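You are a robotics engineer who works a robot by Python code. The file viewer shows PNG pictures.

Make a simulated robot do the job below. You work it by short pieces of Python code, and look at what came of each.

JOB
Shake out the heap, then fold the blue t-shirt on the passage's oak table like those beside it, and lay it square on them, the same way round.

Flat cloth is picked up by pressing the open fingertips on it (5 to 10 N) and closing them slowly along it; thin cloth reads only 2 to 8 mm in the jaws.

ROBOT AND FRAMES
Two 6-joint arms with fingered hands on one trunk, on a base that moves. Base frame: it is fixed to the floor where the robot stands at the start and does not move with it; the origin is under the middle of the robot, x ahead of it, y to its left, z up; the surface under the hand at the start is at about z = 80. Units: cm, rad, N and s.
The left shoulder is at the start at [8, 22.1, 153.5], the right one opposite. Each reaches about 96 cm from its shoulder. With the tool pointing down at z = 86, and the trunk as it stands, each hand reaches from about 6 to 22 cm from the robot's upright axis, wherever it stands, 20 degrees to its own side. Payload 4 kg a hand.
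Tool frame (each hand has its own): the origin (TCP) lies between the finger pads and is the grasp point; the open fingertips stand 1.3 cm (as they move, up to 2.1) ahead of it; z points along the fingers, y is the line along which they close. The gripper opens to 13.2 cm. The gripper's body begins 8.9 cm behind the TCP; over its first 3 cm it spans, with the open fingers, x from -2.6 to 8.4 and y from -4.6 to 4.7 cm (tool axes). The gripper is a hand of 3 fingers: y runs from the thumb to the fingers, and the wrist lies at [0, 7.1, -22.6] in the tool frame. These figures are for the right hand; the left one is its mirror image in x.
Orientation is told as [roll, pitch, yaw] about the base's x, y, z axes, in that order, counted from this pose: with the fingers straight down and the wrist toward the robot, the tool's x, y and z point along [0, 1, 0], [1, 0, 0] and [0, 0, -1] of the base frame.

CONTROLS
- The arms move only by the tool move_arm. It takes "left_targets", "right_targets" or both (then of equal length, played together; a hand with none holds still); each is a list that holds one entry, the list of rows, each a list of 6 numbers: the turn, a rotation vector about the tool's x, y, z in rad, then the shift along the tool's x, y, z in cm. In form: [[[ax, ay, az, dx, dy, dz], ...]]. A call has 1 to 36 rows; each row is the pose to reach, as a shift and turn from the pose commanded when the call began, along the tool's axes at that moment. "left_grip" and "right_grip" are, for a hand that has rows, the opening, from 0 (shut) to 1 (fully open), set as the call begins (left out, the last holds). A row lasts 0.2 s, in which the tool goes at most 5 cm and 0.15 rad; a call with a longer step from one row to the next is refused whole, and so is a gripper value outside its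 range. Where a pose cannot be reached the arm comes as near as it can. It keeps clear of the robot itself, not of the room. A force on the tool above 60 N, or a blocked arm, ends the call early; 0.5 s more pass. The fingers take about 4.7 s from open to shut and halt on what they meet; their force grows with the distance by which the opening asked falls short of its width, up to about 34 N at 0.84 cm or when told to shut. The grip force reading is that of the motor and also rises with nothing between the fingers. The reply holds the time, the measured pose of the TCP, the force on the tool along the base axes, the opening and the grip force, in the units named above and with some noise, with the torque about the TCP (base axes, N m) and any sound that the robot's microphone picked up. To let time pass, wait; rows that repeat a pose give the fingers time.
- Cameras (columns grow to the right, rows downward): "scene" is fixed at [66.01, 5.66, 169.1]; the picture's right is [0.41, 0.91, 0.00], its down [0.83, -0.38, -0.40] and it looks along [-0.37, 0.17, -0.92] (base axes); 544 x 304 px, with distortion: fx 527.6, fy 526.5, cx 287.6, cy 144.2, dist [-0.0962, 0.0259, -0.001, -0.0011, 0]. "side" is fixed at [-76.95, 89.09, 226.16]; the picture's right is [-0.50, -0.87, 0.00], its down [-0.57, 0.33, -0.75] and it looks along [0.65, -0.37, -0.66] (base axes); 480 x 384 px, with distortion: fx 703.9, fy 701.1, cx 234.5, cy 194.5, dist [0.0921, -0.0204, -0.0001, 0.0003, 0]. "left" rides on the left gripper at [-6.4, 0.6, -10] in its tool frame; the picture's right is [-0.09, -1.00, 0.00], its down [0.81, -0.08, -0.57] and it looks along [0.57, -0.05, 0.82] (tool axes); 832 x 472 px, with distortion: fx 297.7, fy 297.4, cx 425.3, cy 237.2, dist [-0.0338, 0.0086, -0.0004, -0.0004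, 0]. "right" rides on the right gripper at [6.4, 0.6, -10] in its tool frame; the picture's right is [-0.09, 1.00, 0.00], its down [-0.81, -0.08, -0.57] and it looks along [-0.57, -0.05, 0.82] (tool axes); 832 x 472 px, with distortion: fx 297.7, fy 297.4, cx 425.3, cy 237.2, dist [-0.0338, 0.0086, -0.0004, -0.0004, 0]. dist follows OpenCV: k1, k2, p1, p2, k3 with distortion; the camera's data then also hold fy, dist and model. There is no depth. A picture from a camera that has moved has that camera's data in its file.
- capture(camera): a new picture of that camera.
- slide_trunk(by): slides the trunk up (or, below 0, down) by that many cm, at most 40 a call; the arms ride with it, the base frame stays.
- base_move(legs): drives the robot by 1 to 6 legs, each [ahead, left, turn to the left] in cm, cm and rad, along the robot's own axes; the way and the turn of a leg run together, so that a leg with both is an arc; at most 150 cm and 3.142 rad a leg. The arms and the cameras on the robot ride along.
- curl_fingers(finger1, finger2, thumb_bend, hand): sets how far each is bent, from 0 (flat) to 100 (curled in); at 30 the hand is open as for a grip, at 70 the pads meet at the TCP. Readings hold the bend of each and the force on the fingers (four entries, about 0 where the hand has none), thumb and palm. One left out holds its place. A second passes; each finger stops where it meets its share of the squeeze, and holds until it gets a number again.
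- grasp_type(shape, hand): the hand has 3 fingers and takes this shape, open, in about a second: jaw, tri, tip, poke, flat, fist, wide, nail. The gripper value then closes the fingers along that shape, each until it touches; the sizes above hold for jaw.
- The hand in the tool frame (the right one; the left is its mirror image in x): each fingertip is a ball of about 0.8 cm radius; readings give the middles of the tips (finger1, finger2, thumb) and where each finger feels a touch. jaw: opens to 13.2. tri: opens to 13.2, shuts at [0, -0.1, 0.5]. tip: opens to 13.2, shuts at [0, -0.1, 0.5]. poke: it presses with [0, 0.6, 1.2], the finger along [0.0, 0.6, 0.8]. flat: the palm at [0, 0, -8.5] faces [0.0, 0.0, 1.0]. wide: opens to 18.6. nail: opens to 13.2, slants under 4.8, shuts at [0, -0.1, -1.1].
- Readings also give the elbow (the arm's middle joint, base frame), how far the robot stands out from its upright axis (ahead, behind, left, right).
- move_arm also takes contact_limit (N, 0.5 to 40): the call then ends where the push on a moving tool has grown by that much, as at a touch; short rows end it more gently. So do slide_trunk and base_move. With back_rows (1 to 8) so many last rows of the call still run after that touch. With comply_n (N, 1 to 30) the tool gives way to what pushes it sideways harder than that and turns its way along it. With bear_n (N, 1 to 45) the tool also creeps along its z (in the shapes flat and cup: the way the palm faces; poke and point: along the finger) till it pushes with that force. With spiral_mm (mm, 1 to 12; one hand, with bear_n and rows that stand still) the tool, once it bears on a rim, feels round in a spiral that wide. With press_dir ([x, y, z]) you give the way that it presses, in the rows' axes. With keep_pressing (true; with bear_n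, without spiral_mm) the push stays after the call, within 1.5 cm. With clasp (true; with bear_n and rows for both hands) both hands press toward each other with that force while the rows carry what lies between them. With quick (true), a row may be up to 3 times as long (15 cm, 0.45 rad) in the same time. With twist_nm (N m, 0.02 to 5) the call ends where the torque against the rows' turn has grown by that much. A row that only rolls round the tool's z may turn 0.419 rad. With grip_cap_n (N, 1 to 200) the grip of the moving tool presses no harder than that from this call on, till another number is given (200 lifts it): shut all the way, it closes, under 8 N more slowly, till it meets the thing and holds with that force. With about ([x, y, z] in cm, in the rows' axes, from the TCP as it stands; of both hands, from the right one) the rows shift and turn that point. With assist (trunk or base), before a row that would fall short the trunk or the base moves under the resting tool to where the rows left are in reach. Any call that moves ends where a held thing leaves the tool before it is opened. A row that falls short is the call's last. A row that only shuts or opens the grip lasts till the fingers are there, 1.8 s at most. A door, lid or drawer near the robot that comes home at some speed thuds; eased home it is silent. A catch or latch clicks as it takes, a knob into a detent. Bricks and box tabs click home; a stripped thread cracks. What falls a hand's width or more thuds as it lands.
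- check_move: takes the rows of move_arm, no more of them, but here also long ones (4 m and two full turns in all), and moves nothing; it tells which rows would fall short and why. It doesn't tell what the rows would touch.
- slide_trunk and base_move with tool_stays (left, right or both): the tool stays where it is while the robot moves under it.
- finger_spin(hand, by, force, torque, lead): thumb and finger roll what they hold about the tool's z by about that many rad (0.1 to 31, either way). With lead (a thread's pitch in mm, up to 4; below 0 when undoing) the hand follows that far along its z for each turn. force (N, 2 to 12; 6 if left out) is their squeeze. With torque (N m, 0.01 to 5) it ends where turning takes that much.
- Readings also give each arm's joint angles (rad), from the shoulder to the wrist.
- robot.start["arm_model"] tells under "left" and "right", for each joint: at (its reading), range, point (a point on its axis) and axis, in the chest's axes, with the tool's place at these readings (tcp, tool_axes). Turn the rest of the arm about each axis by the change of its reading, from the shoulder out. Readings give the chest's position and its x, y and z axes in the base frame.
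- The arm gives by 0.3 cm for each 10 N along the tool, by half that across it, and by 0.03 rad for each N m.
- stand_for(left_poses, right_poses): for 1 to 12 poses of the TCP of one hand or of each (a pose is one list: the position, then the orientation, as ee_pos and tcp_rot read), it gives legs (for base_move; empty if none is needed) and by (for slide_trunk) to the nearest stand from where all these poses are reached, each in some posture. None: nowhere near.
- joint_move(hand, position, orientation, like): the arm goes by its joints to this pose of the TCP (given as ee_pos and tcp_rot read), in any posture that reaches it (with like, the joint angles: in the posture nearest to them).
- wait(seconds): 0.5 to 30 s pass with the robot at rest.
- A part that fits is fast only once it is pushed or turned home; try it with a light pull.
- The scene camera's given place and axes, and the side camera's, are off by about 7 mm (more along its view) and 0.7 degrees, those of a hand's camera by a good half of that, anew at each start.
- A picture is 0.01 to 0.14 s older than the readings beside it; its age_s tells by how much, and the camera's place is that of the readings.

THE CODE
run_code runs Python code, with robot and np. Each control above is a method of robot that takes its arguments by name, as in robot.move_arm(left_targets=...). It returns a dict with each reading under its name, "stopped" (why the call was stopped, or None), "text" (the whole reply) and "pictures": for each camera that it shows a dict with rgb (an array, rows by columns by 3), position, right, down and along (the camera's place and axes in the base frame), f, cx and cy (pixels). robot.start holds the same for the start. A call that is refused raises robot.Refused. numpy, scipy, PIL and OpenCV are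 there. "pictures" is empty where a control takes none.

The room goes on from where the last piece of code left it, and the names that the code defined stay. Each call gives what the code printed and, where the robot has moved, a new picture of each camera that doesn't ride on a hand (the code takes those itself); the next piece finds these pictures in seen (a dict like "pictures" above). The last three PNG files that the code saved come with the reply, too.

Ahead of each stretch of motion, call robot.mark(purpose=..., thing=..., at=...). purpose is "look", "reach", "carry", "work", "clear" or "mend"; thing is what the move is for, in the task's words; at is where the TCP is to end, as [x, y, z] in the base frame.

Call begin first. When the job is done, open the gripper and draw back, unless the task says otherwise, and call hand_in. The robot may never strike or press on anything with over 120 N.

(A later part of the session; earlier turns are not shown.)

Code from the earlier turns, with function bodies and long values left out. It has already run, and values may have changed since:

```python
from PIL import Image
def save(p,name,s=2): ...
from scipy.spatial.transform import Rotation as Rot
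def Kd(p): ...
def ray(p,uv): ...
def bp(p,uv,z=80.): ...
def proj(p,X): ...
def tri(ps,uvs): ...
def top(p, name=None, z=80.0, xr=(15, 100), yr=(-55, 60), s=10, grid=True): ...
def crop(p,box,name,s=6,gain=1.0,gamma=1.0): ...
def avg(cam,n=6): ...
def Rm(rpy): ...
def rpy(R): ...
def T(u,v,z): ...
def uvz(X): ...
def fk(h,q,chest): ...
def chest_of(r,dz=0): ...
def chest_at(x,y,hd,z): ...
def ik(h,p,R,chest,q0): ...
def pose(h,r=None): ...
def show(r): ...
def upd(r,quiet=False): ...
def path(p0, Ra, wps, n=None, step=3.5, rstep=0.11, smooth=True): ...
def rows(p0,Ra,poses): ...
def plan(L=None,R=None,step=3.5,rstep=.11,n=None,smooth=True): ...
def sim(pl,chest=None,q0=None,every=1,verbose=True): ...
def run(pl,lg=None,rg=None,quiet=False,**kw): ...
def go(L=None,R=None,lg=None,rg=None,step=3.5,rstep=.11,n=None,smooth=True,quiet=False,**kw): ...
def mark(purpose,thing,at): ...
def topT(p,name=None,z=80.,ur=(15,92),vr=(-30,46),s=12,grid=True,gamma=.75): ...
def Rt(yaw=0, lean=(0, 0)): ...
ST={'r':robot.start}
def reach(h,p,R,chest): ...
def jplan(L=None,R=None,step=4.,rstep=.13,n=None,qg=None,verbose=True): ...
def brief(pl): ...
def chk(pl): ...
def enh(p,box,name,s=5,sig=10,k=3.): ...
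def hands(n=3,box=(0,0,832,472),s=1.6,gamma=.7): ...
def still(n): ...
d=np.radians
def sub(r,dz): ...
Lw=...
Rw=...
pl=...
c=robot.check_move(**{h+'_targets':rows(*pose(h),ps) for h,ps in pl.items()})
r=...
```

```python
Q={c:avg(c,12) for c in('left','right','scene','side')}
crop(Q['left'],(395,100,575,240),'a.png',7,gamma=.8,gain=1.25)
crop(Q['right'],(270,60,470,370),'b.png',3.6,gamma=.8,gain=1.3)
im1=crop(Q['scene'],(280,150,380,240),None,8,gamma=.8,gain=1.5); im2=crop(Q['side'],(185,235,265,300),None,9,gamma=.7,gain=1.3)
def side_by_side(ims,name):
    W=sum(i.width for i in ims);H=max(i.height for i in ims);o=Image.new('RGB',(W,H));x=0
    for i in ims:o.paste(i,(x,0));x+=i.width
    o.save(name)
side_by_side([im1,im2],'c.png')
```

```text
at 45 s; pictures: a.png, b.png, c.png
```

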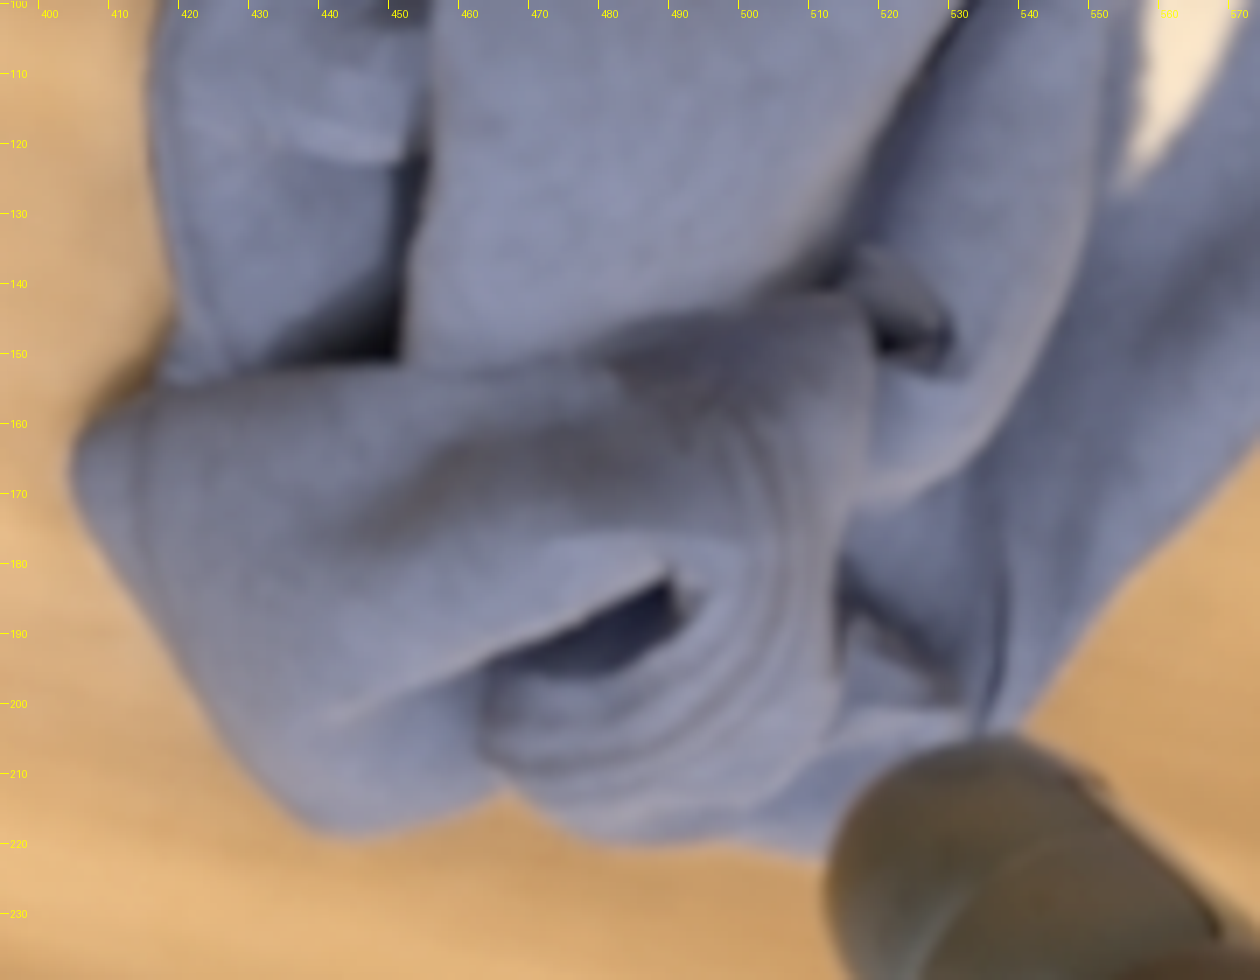

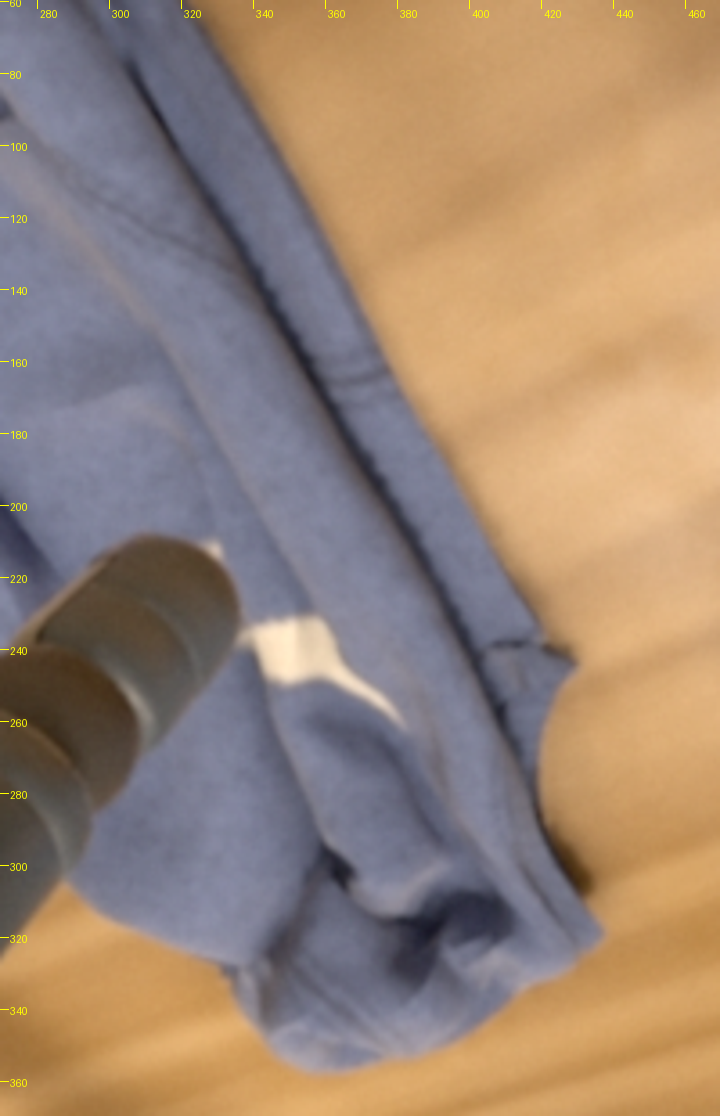

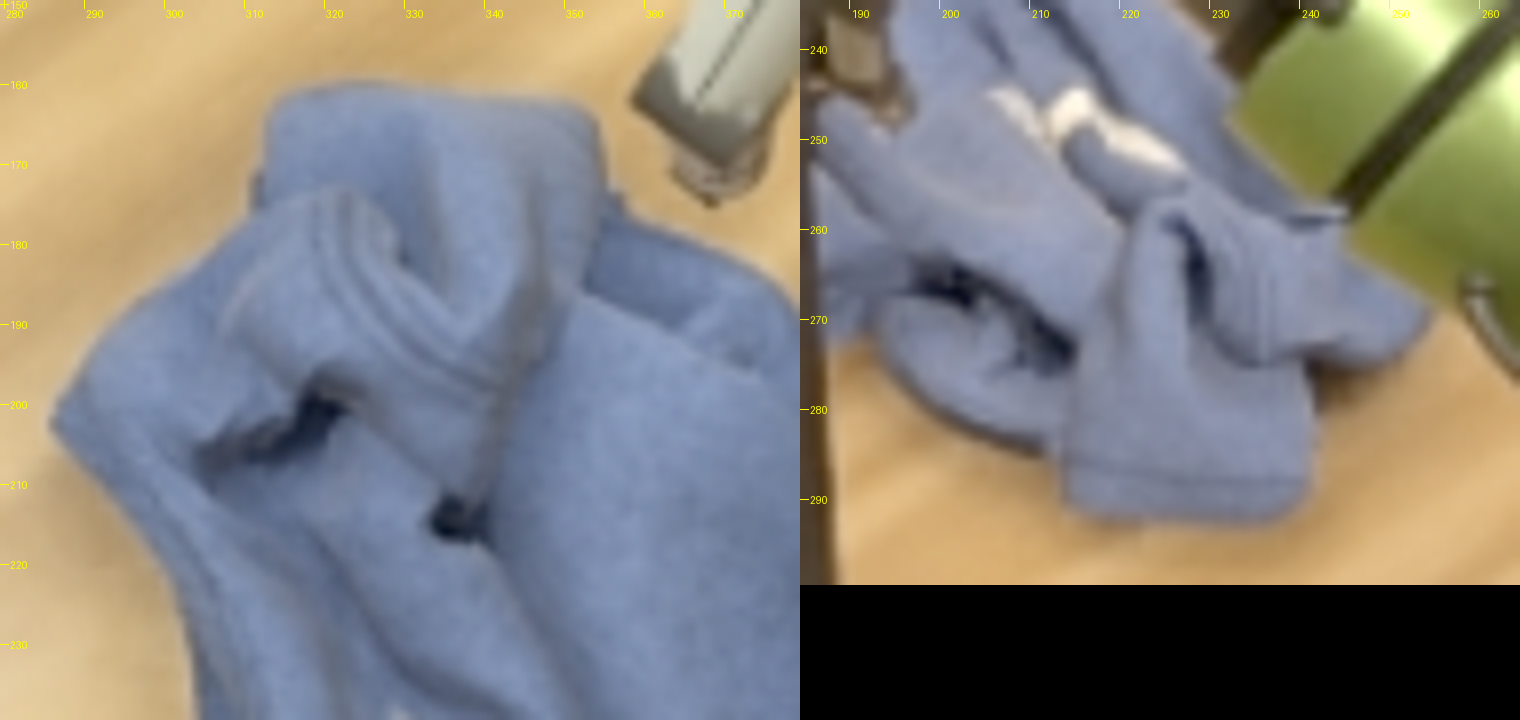

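```python
Q3=Q
def t3(Q,name,**k):
    a=tri([Q[c] for c in k],list(k.values())); print(name,uvz(a[0]),a[1]); return a[0]
t3(Q,'shB',left=(464,209),scene=(320,173))
t3(Q,'shB',left=(464,209),scene=(320,173),side=(236,275))
t3(Q,'seam other end',left=(497,158),scene=(342,197),right=(346,322))
t3(Q,'neckB',right=(437,319),scene=(286,202))
t3(Q,'neckA',right=(430,244),left=(611,131))
t3(Q,'moon tip',right=(382,260),left=(555,127),scene=(329,238))
t3(Q,'hole',right=(365,302),left=(525,148),scene=(336,214))
t3(Q,'hem corner',right=(187,225),scene=(451,239))
for z in (80.5,81.5,82.5): print(z,uvz(bp(Q['right'],[(378,163),(358,166),(430,244),(278,14)],z)))
im1=topT(Q['right'],None,z=81.5,ur=(35,80),vr=(-3,27),s=22);im2=topT(Q['left'],None,z=81.5,ur=(35,80),vr=(-3,27),s=22)
side_by_side([im1,im2],'a.png')
crop(Q['left'],(560,0,720,170),'b.png',6,gamma=.8,gain=1.25)
```

```text
shB [43.7 13.  83.5] [0.49, 0.49]
shB [42.8 12.8 81.8] [0.41, 1.06, 0.73]
seam other end [49.8 12.6 85.4] [0.44, 0.45, 0.23]
neckB [44.5  4.9 83.8] [0.0, 0.0]
neckA [52.8  1.8 81.3] [0.77, 0.77]
moon tip [52.8  7.2 81. ] [0.2, 0.46, 0.64]
hole [50.9 10.1 84.2] [0.32, 0.42, 0.68]
hem corner [66.7 22.5 81.8] [0.3, 0.3]
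80.5 [[61.5  1.7 80.5]
 [62.3  3.5 80.5]
 [51.6  1.8 80.5]
 [74.9  1.7 80.5]]
81.5 [[61.7  1.3 81.5]
 [62.4  3.1 81.5]
 [52.1  1.5 81.5]
 [74.5  1.4 81.5]]
82.5 [[61.8  1.  82.5]
 [62.5  2.7 82.5]
 [52.6  1.2 82.5]
 [74.2  1.1 82.5]]
at 45 s; pictures: a.png, b.png
```

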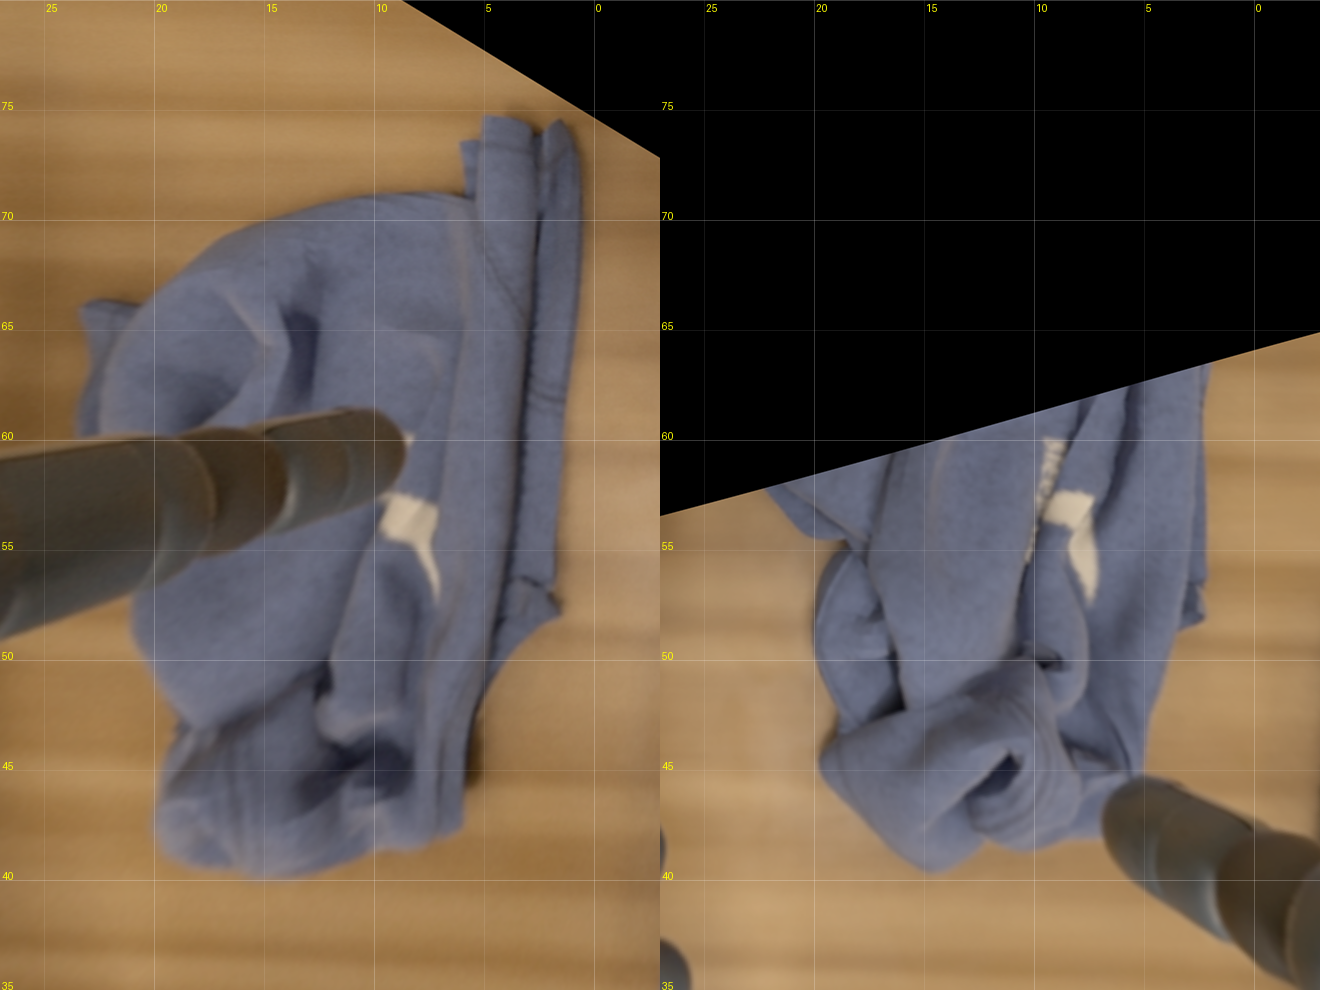

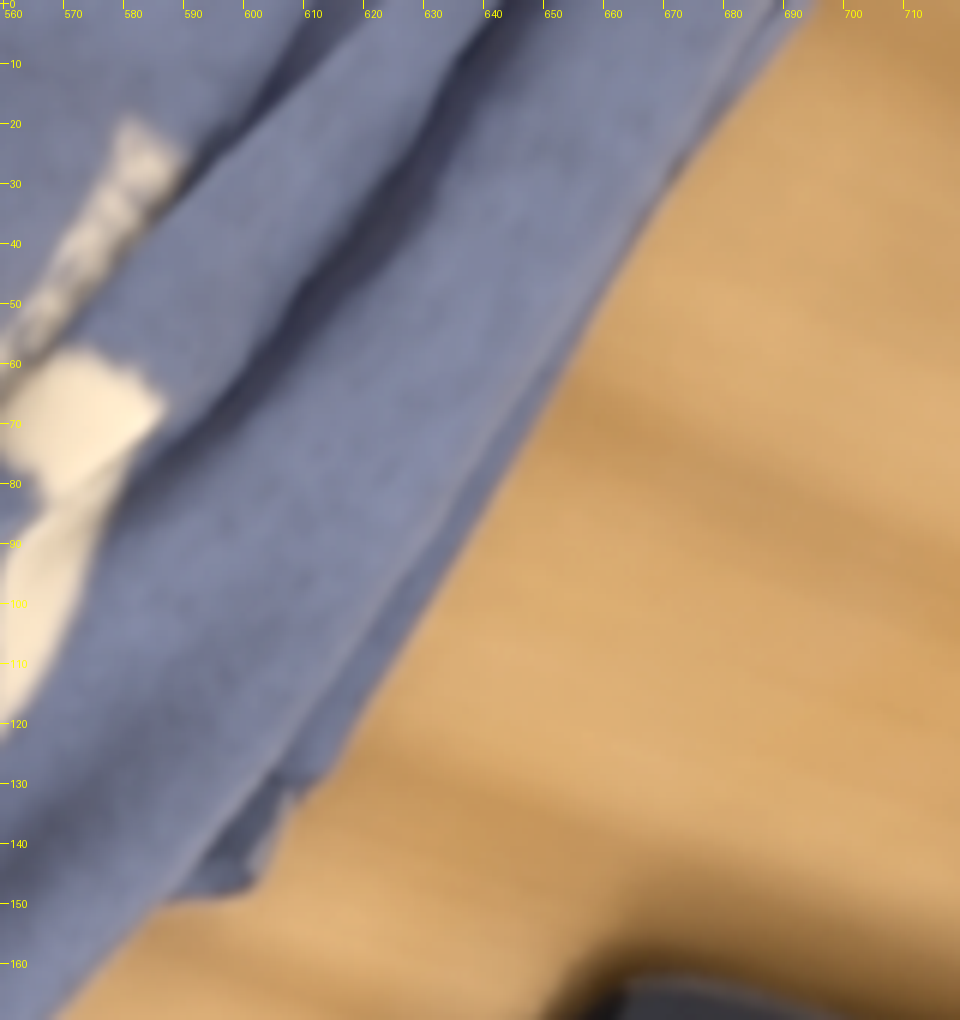

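```python
def try_run(pl,lg=None,rg=None,**kw):
    c=robot.check_move(**{h+'_targets':rows(*pose(h),ps) for h,ps in pl.items()})
    if 'every row' not in c['text']:
        print('NOT RUN:','\n'.join(l for l in c['text'].split('\n') if 'fingertips at' not in l)); return None
    return run(pl,lg,rg,**kw)
mark('reach','blue t-shirt',T(44,11.3,89.5))
r=upd(robot.slide_trunk(by=-6),True)
pl=plan(L=[(T(44,11.3,89.5),Rt(d(148)))],R=[(T(60.2,0,86),Rt(d(-100)))],step=2.5)
sim(pl)
r=try_run(pl,lg=.35,rg=.28)
Q=hands(6)
```

```text
left maxerr 0.00 last 0.00 jump 0.16 q [ 0.1  -0.33  0.    2.22  0.26 -1.24  2.75] elbow zmin 103.8 v 19.1 20.7 wrist u max 47.4 v 15.1 24.9 zmin 112.1
right maxerr 0.00 last 0.00 jump 0.07 q [-0.55  0.65  0.    0.88  0.66 -1.25  1.9 ] elbow zmin 110.6 v -18.2 -16.3 wrist u max 59.0 v -10.0 -7.0 zmin 108.6
left pos [39.48, 22.47, 89.47] uvz [44.  11.3 89.5] rot [-0.002, -0.002, 2.85] F [-0.3, 1.8, 0.9] gap 4.54 gF 0.0 q [ 0.09 -0.34  0.    2.24  0.26 -1.24  2.76]
right pos [58.04, 15.9, 85.99] uvz [60.2  0.  86. ] rot [-0.002, 0.003, -1.477] F [-0.5, -0.3, -0.3] gap 3.61 gF 0.0 q [-0.55  0.63  0.    0.92  0.66 -1.26  1.91]
t 49.1 stopped None chest [0.29, 0.13, 141.49] [0.53, 0.08, -0.002]
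  > left joints allow a turn about the tool's z of: [1.222, -0.175]
  > right joints allow a turn about the tool's z of: [0.873, -0.698]
at 49 s; pictures: scene, side, a.png, b.png
```

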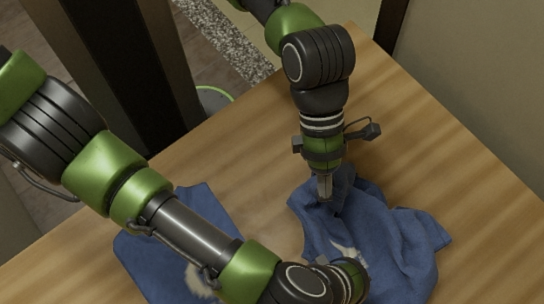

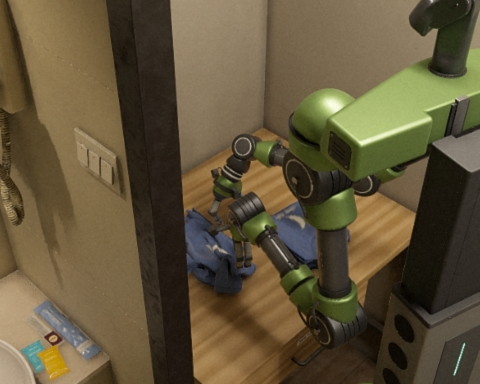

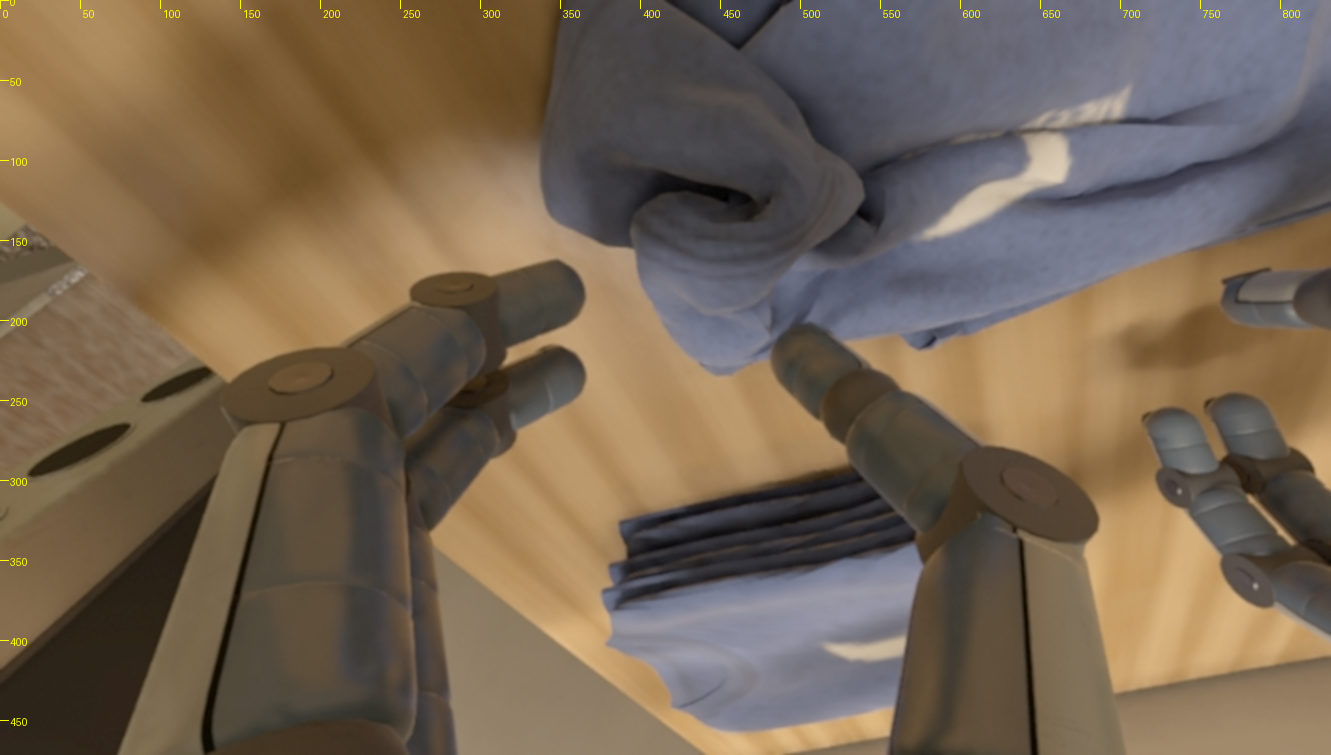

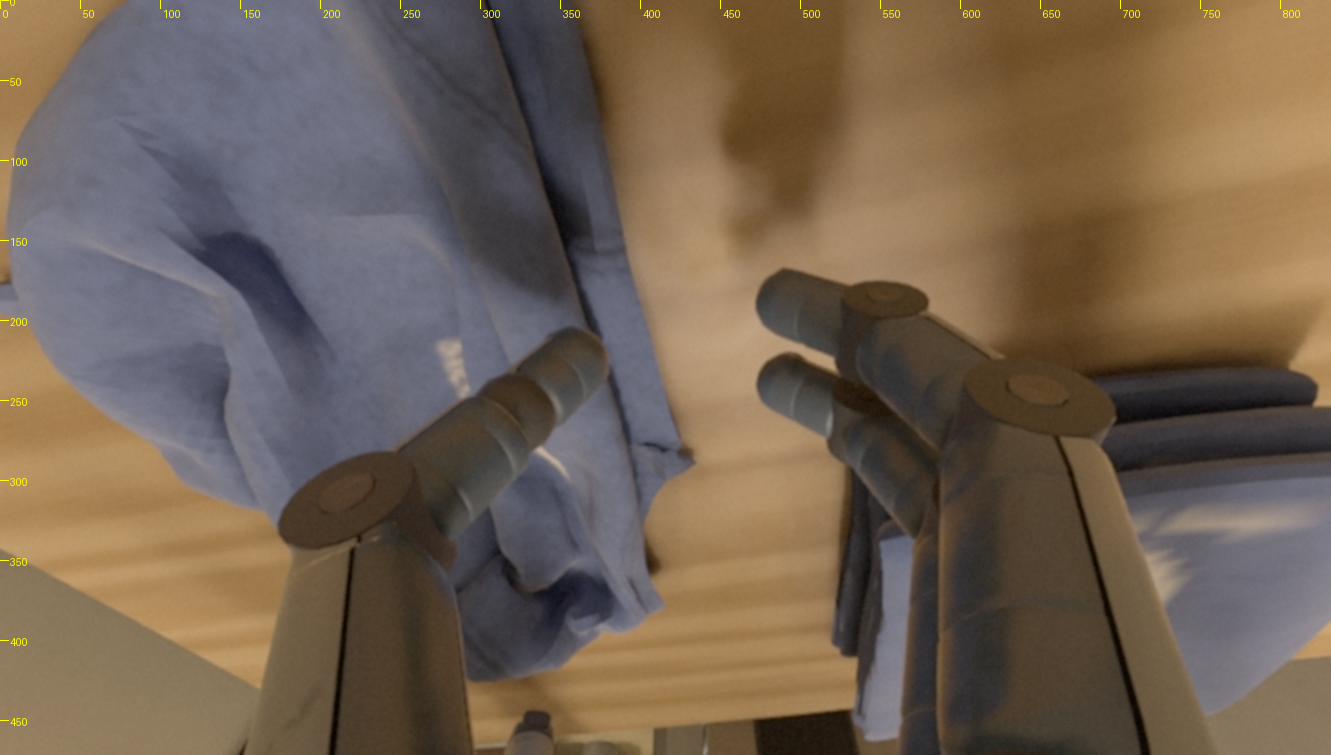

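```python
Q4=Q
def t2(name,*pairs):
    a=tri([p for p,u in pairs],[u for p,u in pairs]); print(name,uvz(a[0]),a[1]); return a[0]
t2('seamA edge',(Q3['right'],(378,163)),(Q4['right'],(390,156)))
t2('seamA in',(Q3['right'],(360,166)),(Q4['right'],(358,156)))
t2('neckA',(Q3['right'],(430,244)),(Q4['right'],(434,289)))
t2('roll seam',(Q3['right'],(335,137)),(Q4['right'],(328,88)))
t2('shB',(Q3['left'],(464,209)),(Q4['left'],(396,140)))
t2('dent',(Q3['left'],(490,184)),(Q4['left'],(470,127)))
t2('neckB',(Q3['right'],(437,319)),(Q4['right'],(414,378)),(Q4['left'],(452,233)))
im1=crop(Q4['left'],(330,40,560,250),None,4,gamma=.8,gain=1.4);im2=crop(Q4['right'],(290,60,450,310),None,4,gamma=.8,gain=1.5)
side_by_side([im1,im2],'a.png')
im1=topT(Q4['left'],None,z=84,ur=(36,56),vr=(0,22),s=30);im2=topT(Q4['right'],None,z=81,ur=(50,70),vr=(-5,12),s=30)
side_by_side([im1,im2],'b.png')
```

```text
seamA edge [61.6  1.6 80.7] [0.01, 0.01]
seamA in [62.3  3.  81.5] [0.04, 0.04]
neckA [51.9  1.7 81.2] [0.04, 0.04]
roll seam [65.5  2.8 82.5] [0.08, 0.08]
shB [43.5 13.4 84.1] [0.05, 0.05]
dent [47.1 12.6 85.5] [0.17, 0.17]
neckB [43.3  5.7 82.4] [0.07, 0.05, 0.11]
at 49 s; pictures: a.png, b.png
```

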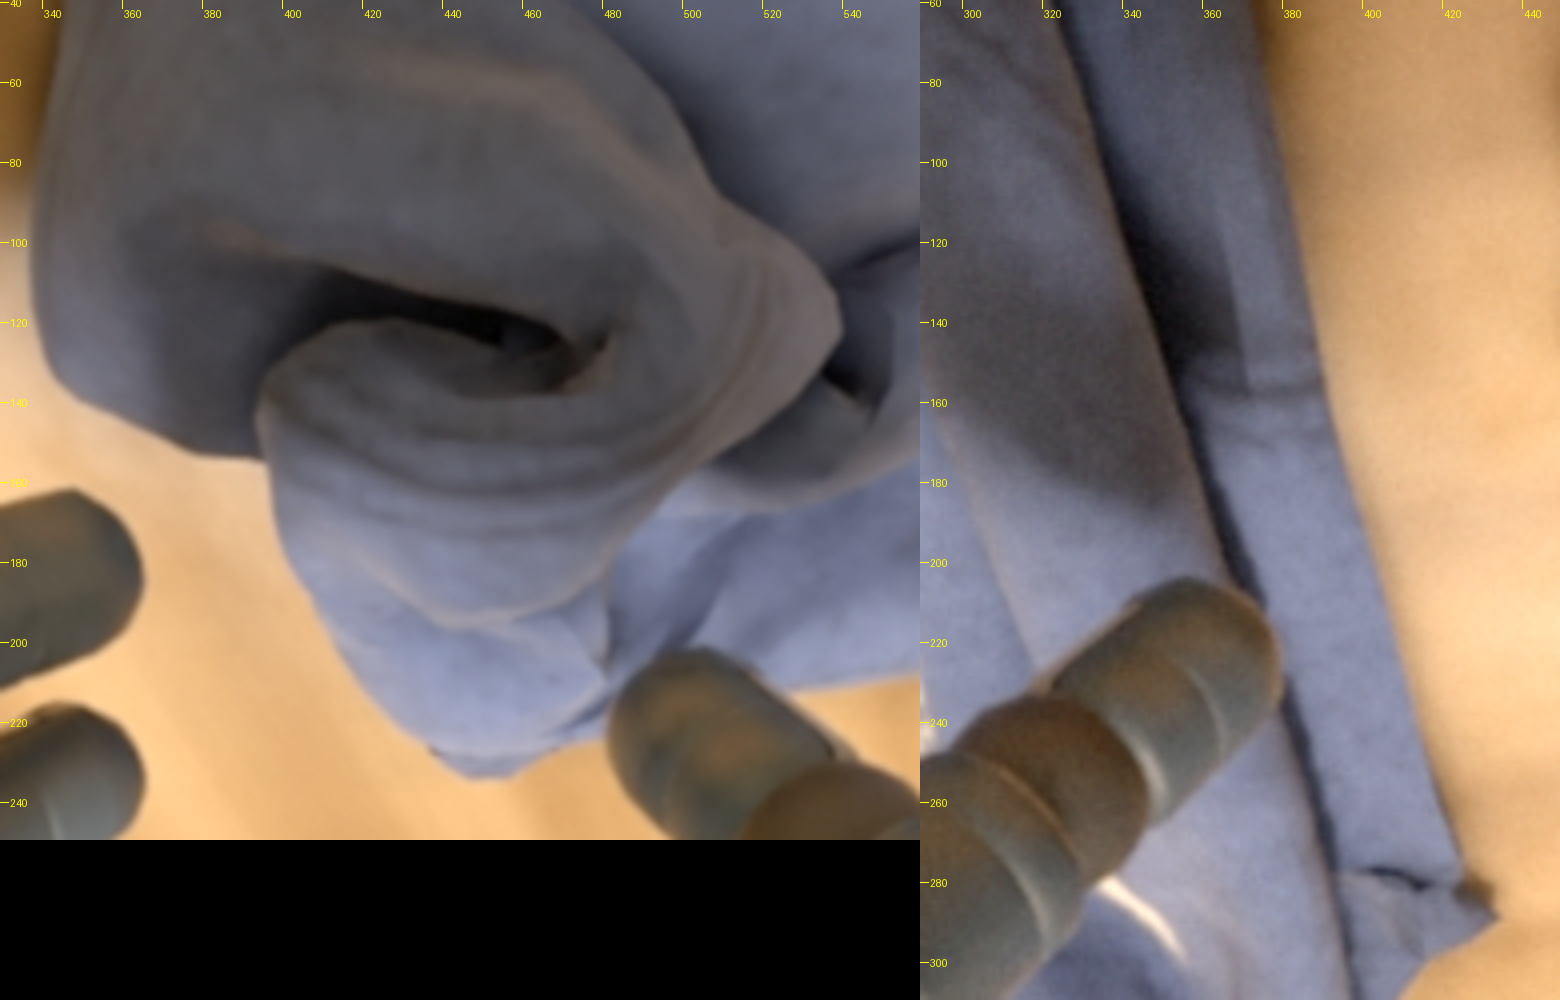

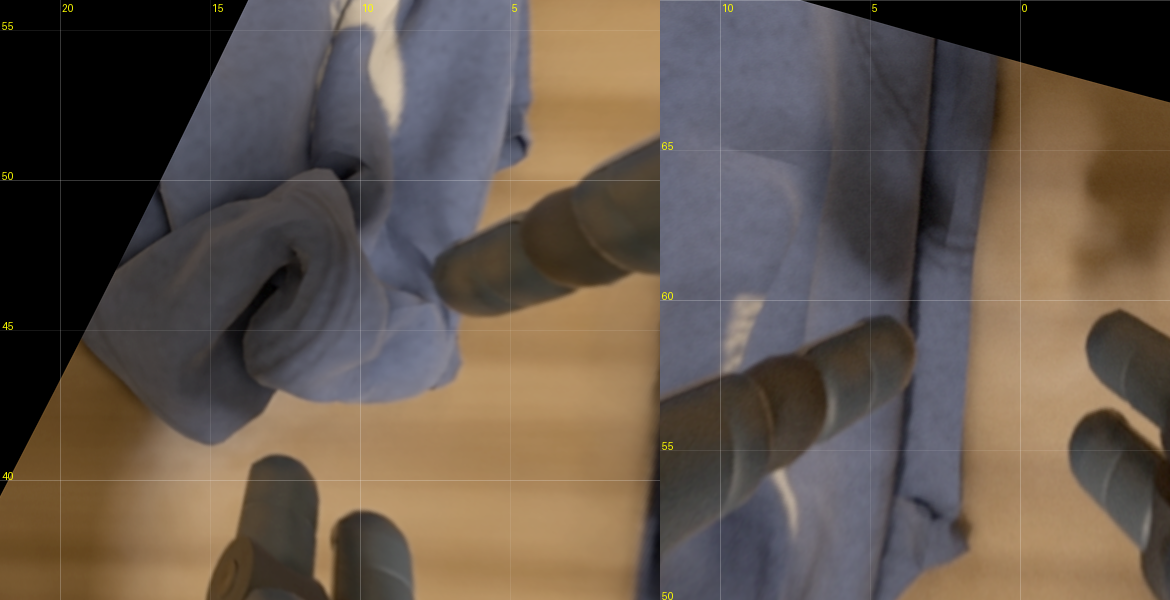

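```python
def tilt(R,a): return R@Rot.from_rotvec([a,0,0]).as_matrix()
RLB=tilt(Rt(d(155)),.25); RRA=Rt(d(-98))
mark('reach','blue t-shirt',T(43.7,10.8,83.2))
pl=plan(L=[(T(43.5,10.9,86),RLB),(T(43.7,10.8,83.2),RLB)],R=[(T(59,-.5,83.6),RRA),(T(59,0,82.8),RRA),(T(59,2.1,82.7),RRA)],step=.9,smooth=False)
sim(pl)
r=try_run(pl,lg=.31)
Q=hands(6,box=(200,40,640,400),s=2.6)
```

```text
left maxerr 0.00 last 0.00 jump 0.11 q [ 0.1  -0.51  0.    2.08  0.35 -0.68  2.7 ] elbow zmin 105.2 v 21.0 21.7 wrist u max 36.7 v 15.3 16.1 zmin 103.3
right maxerr 0.00 last 0.00 jump 0.05 q [-0.58  0.66  0.    0.75  0.68 -1.16  1.83] elbow zmin 113.3 v -16.6 -15.2 wrist u max 58.7 v -7.4 -4.9 zmin 105.3
left pos [39.24, 21.91, 83.19] uvz [43.6 10.8 83.2] rot [0.0, 0.251, 2.969] F [-0.6, 1.7, 1.6] gap 4.2 gF 0.1 q [ 0.1  -0.52  0.    2.09  0.36 -0.67  2.7 ]
right pos [56.35, 17.55, 82.71] uvz [59.   2.1 82.7] rot [0.002, -0.002, -1.447] F [-0.2, 0.0, -0.6] gap 3.61 gF 0.0 q [-0.59  0.64  0.    0.8   0.67 -1.17  1.85]
t 51.2 stopped None chest [0.23, 0.13, 141.49] [0.53, 0.08, -0.002]
  > left joints allow a turn about the tool's z of: [0.524, 0.0]
  > right joints allow a turn about the tool's z of: [0.873, -0.349]
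at 51 s; pictures: scene, side, a.png, b.png
```

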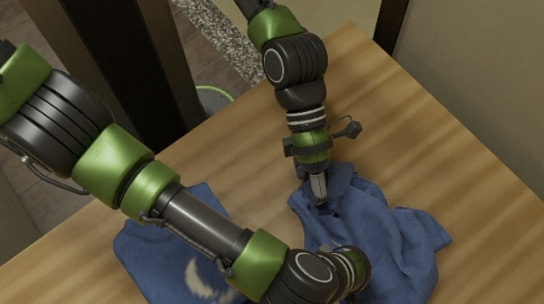

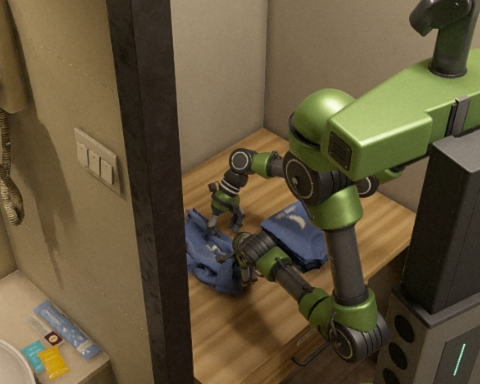

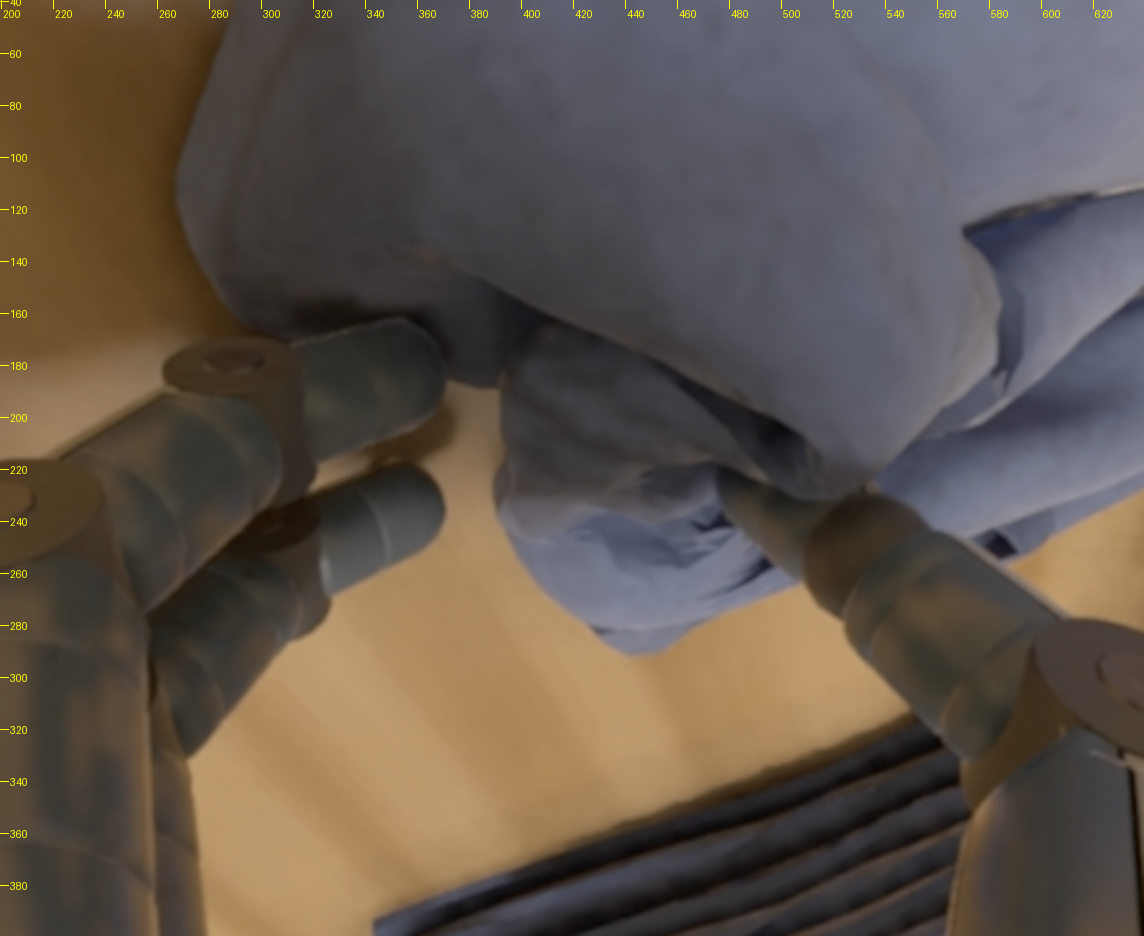

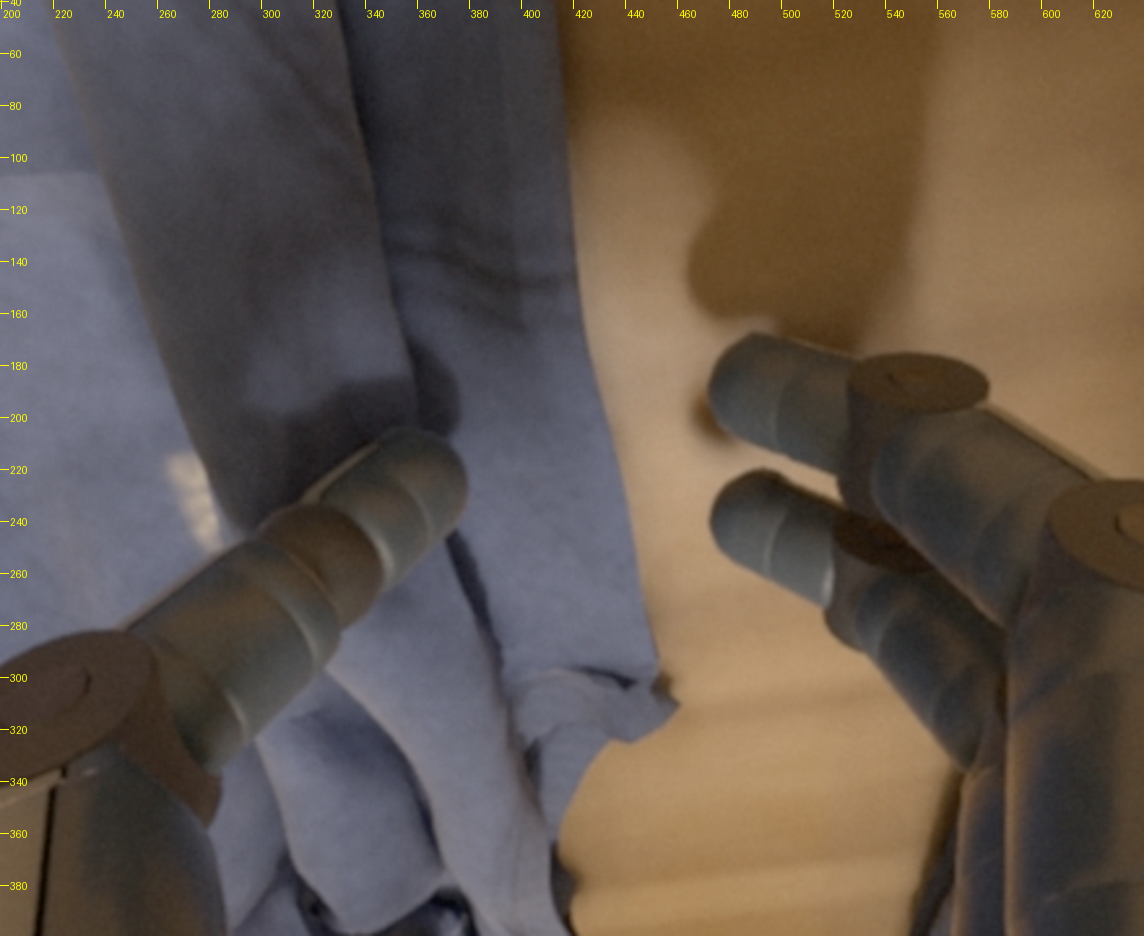

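```python
Q5=Q
for z in(81,81.8): print(z,uvz(bp(Q5['right'],[(357,190),(372,248),(433,200),(440,230),(420,148)],z)))
p,R=pose('right'); print([uvz(p+R@np.array(t)) for t in ST['r']['right_fingertips']])
p,R=pose('left'); print([uvz(p+R@np.array(t)) for t in ST['r']['left_fingertips']])
print(proj(Q5['right'],[pose('right')[0]+pose('right')[1]@np.array(t) for t in ST['r']['right_fingertips']]))
print(proj(Q5['left'],[pose('left')[0]+pose('left')[1]@np.array(t) for t in ST['r']['left_fingertips']]))
```

```text
81 [[60.4  4.8 81. ]
 [57.2  5.2 81. ]
 [59.1  1.7 81. ]
 [57.5  1.7 81. ]
 [61.5  1.7 81. ]]
81.8 [[60.7  4.5 81.8]
 [57.7  4.9 81.8]
 [59.5  1.6 81.8]
 [58.   1.6 81.8]
 [61.8  1.6 81.8]]
[array([59.8, -0.7, 82.3]), array([57.4, -0.4, 82.2]), array([59.4,  4.7, 82.3])]
[array([41.7, 12.9, 82. ]), array([40.7, 10.9, 82. ]), array([46.3,  9.5, 83.5])]
[[490.23436058 186.65341563]
 [488.50961418 236.80914884]
 [361.22203406 224.43718662]]
[[353.59043744 188.16452094]
 [354.10264633 236.24724088]
 [493.99136912 225.4692646 ]]
at 51 s; pictures: none, as the robot has not moved
```

```python
mark('reach','blue t-shirt',T(59,1.4,81.6))
pl=plan(L=[(pose('left')[0],None)],R=[(T(59,1.45,82.6),RRA),(T(59,1.4,81.8),RRA)],n=7)
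r=run(pl,lg=0)
def bear(hs,n=5,f=6,quiet=True,**kw): return upd(robot.move_arm(**{h+'_targets':still(n) for h in hs},bear_n=f,**kw),quiet)
r=bear(['right'],4,6); print(r['right_ee_pos'],r['right_force'])
r=bear(['right'],2,6,quiet=False,right_grip=0)
print(r['left_fingertips'],r['right_fingertips'])
Q=hands(4,box=(200,40,640,400),s=2.6)
```

```text
left pos [39.2, 21.93, 83.21] uvz [43.6 10.8 83.2] rot [0.0, 0.251, 2.969] F [-0.7, 1.6, 1.3] gap 0.0 gF 0.1 q [ 0.1  -0.52  0.    2.09  0.36 -0.67  2.7 ]
right pos [56.64, 16.93, 81.79] uvz [59.1  1.4 81.8] rot [0.0, -0.002, -1.438] F [-0.8, 0.0, 0.5] gap 3.61 gF 0.0 q [-0.57  0.65  0.    0.75  0.69 -1.16  1.81]
t 53.2 stopped None chest [0.23, 0.12, 141.49] [0.53, 0.08, -0.002]
  > left joints allow a turn about the tool's z of: [0.524, 0.0]
  > right joints allow a turn about the tool's z of: [0.873, -0.349]
[56.62, 16.92, 81.53] [-0.8, -0.4, 4.6]
left pos [39.21, 21.93, 83.21] uvz [43.6 10.8 83.2] rot [0.0, 0.251, 2.969] F [-0.7, 1.6, 1.6] gap 0.0 gF 34.4 q [ 0.1  -0.52  0.    2.09  0.36 -0.67  2.7 ]
right pos [56.63, 17.0, 81.48] uvz [59.1  1.5 81.5] rot [0.0, 0.002, -1.438] F [-0.4, -0.5, 3.9] gap 0.0 gF 34.2 q [-0.57  0.66  0.    0.73  0.69 -1.14  1.79]
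t 56.8 stopped None chest [0.19, 0.12, 141.48] [0.53, 0.08, -0.002]
  > right joints allow a turn about the tool's z of: [0.873, -0.349]
[[-1.18, 0.44, 0.62], [1.15, 0.35, 0.55], [-0.08, -0.81, 0.45]] [[1.18, 0.0, 0.58], [-1.22, 0.23, 0.47], [0.02, -0.76, 0.38]]
at 57 s; pictures: scene, side, a.png, b.png
```

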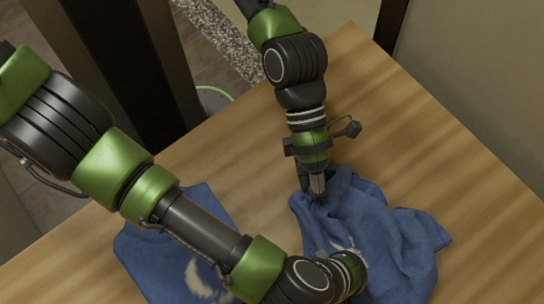

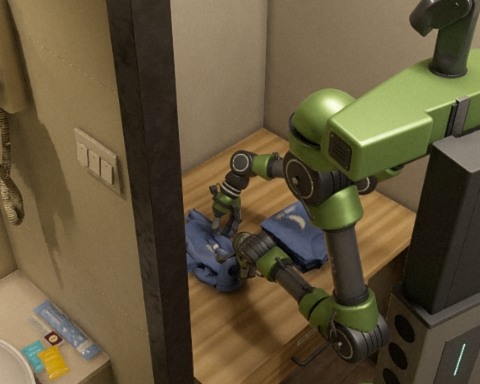

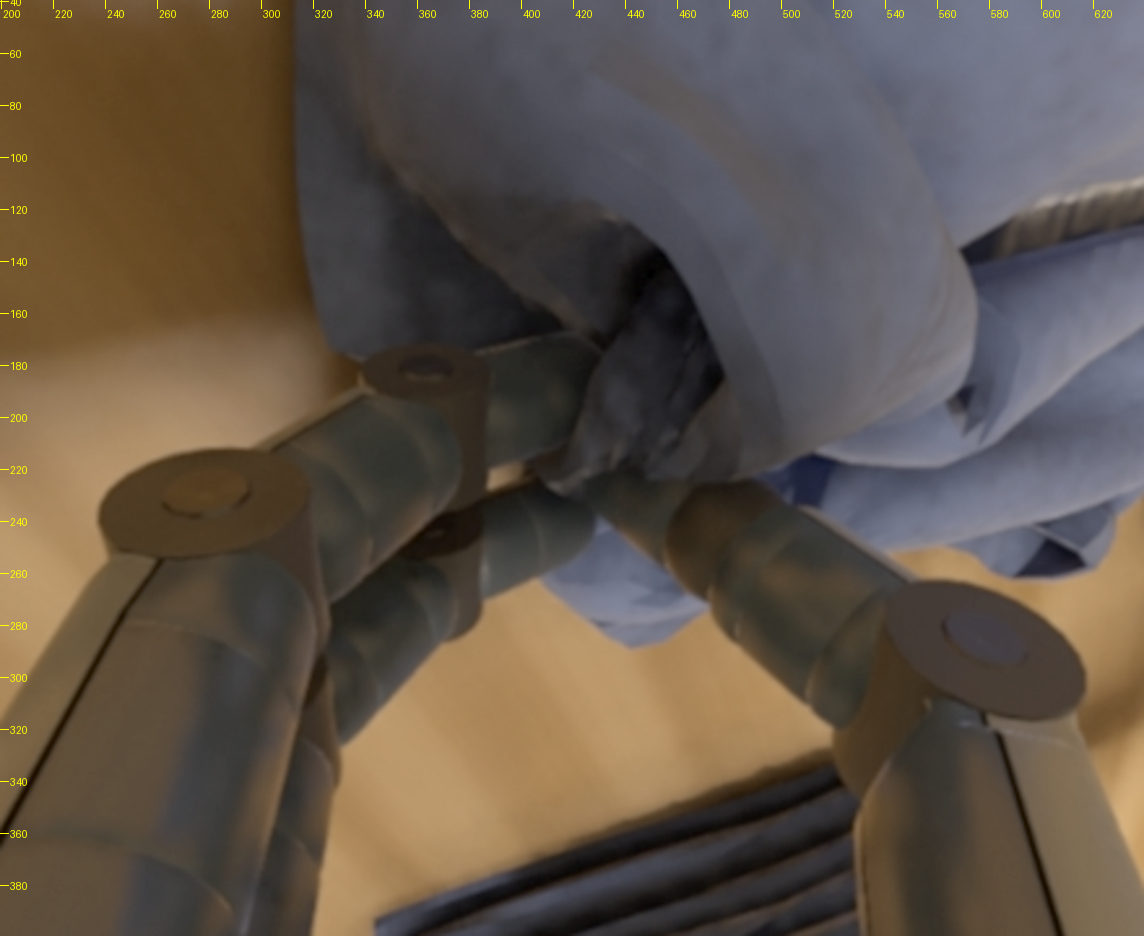

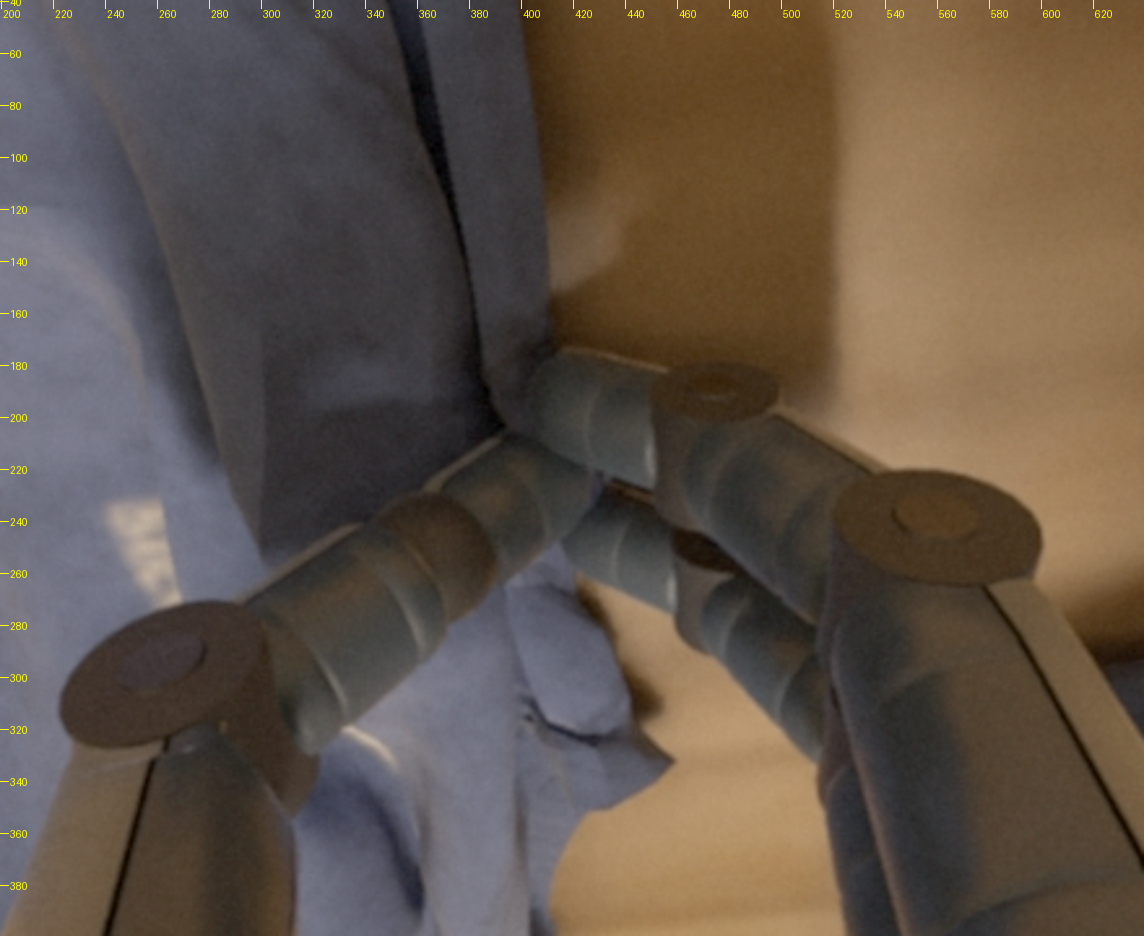

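```python
mark('work','blue t-shirt',T(43.6,10.8,99))
r=upd(robot.slide_trunk(by=16))
Q=hands(4)
```

```text
left pos [39.2, 21.96, 99.13] uvz [43.6 10.8 99.1] rot [0.0, 0.251, 2.969] F [0.2, 2.2, 0.3] gap 0.0 gF 34.4 q [ 0.1  -0.52  0.    2.09  0.36 -0.67  2.69]
right pos [56.57, 16.93, 97.16] uvz [59.   1.4 97.2] rot [0.0, -0.002, -1.438] F [-0.4, -0.7, -0.7] gap 0.0 gF 33.9 q [-0.57  0.66  0.    0.72  0.69 -1.14  1.79]
t 59.7 stopped None chest [0.25, 0.14, 157.49] [0.53, 0.08, -0.002]
at 60 s; pictures: scene, side, a.png, b.png
```

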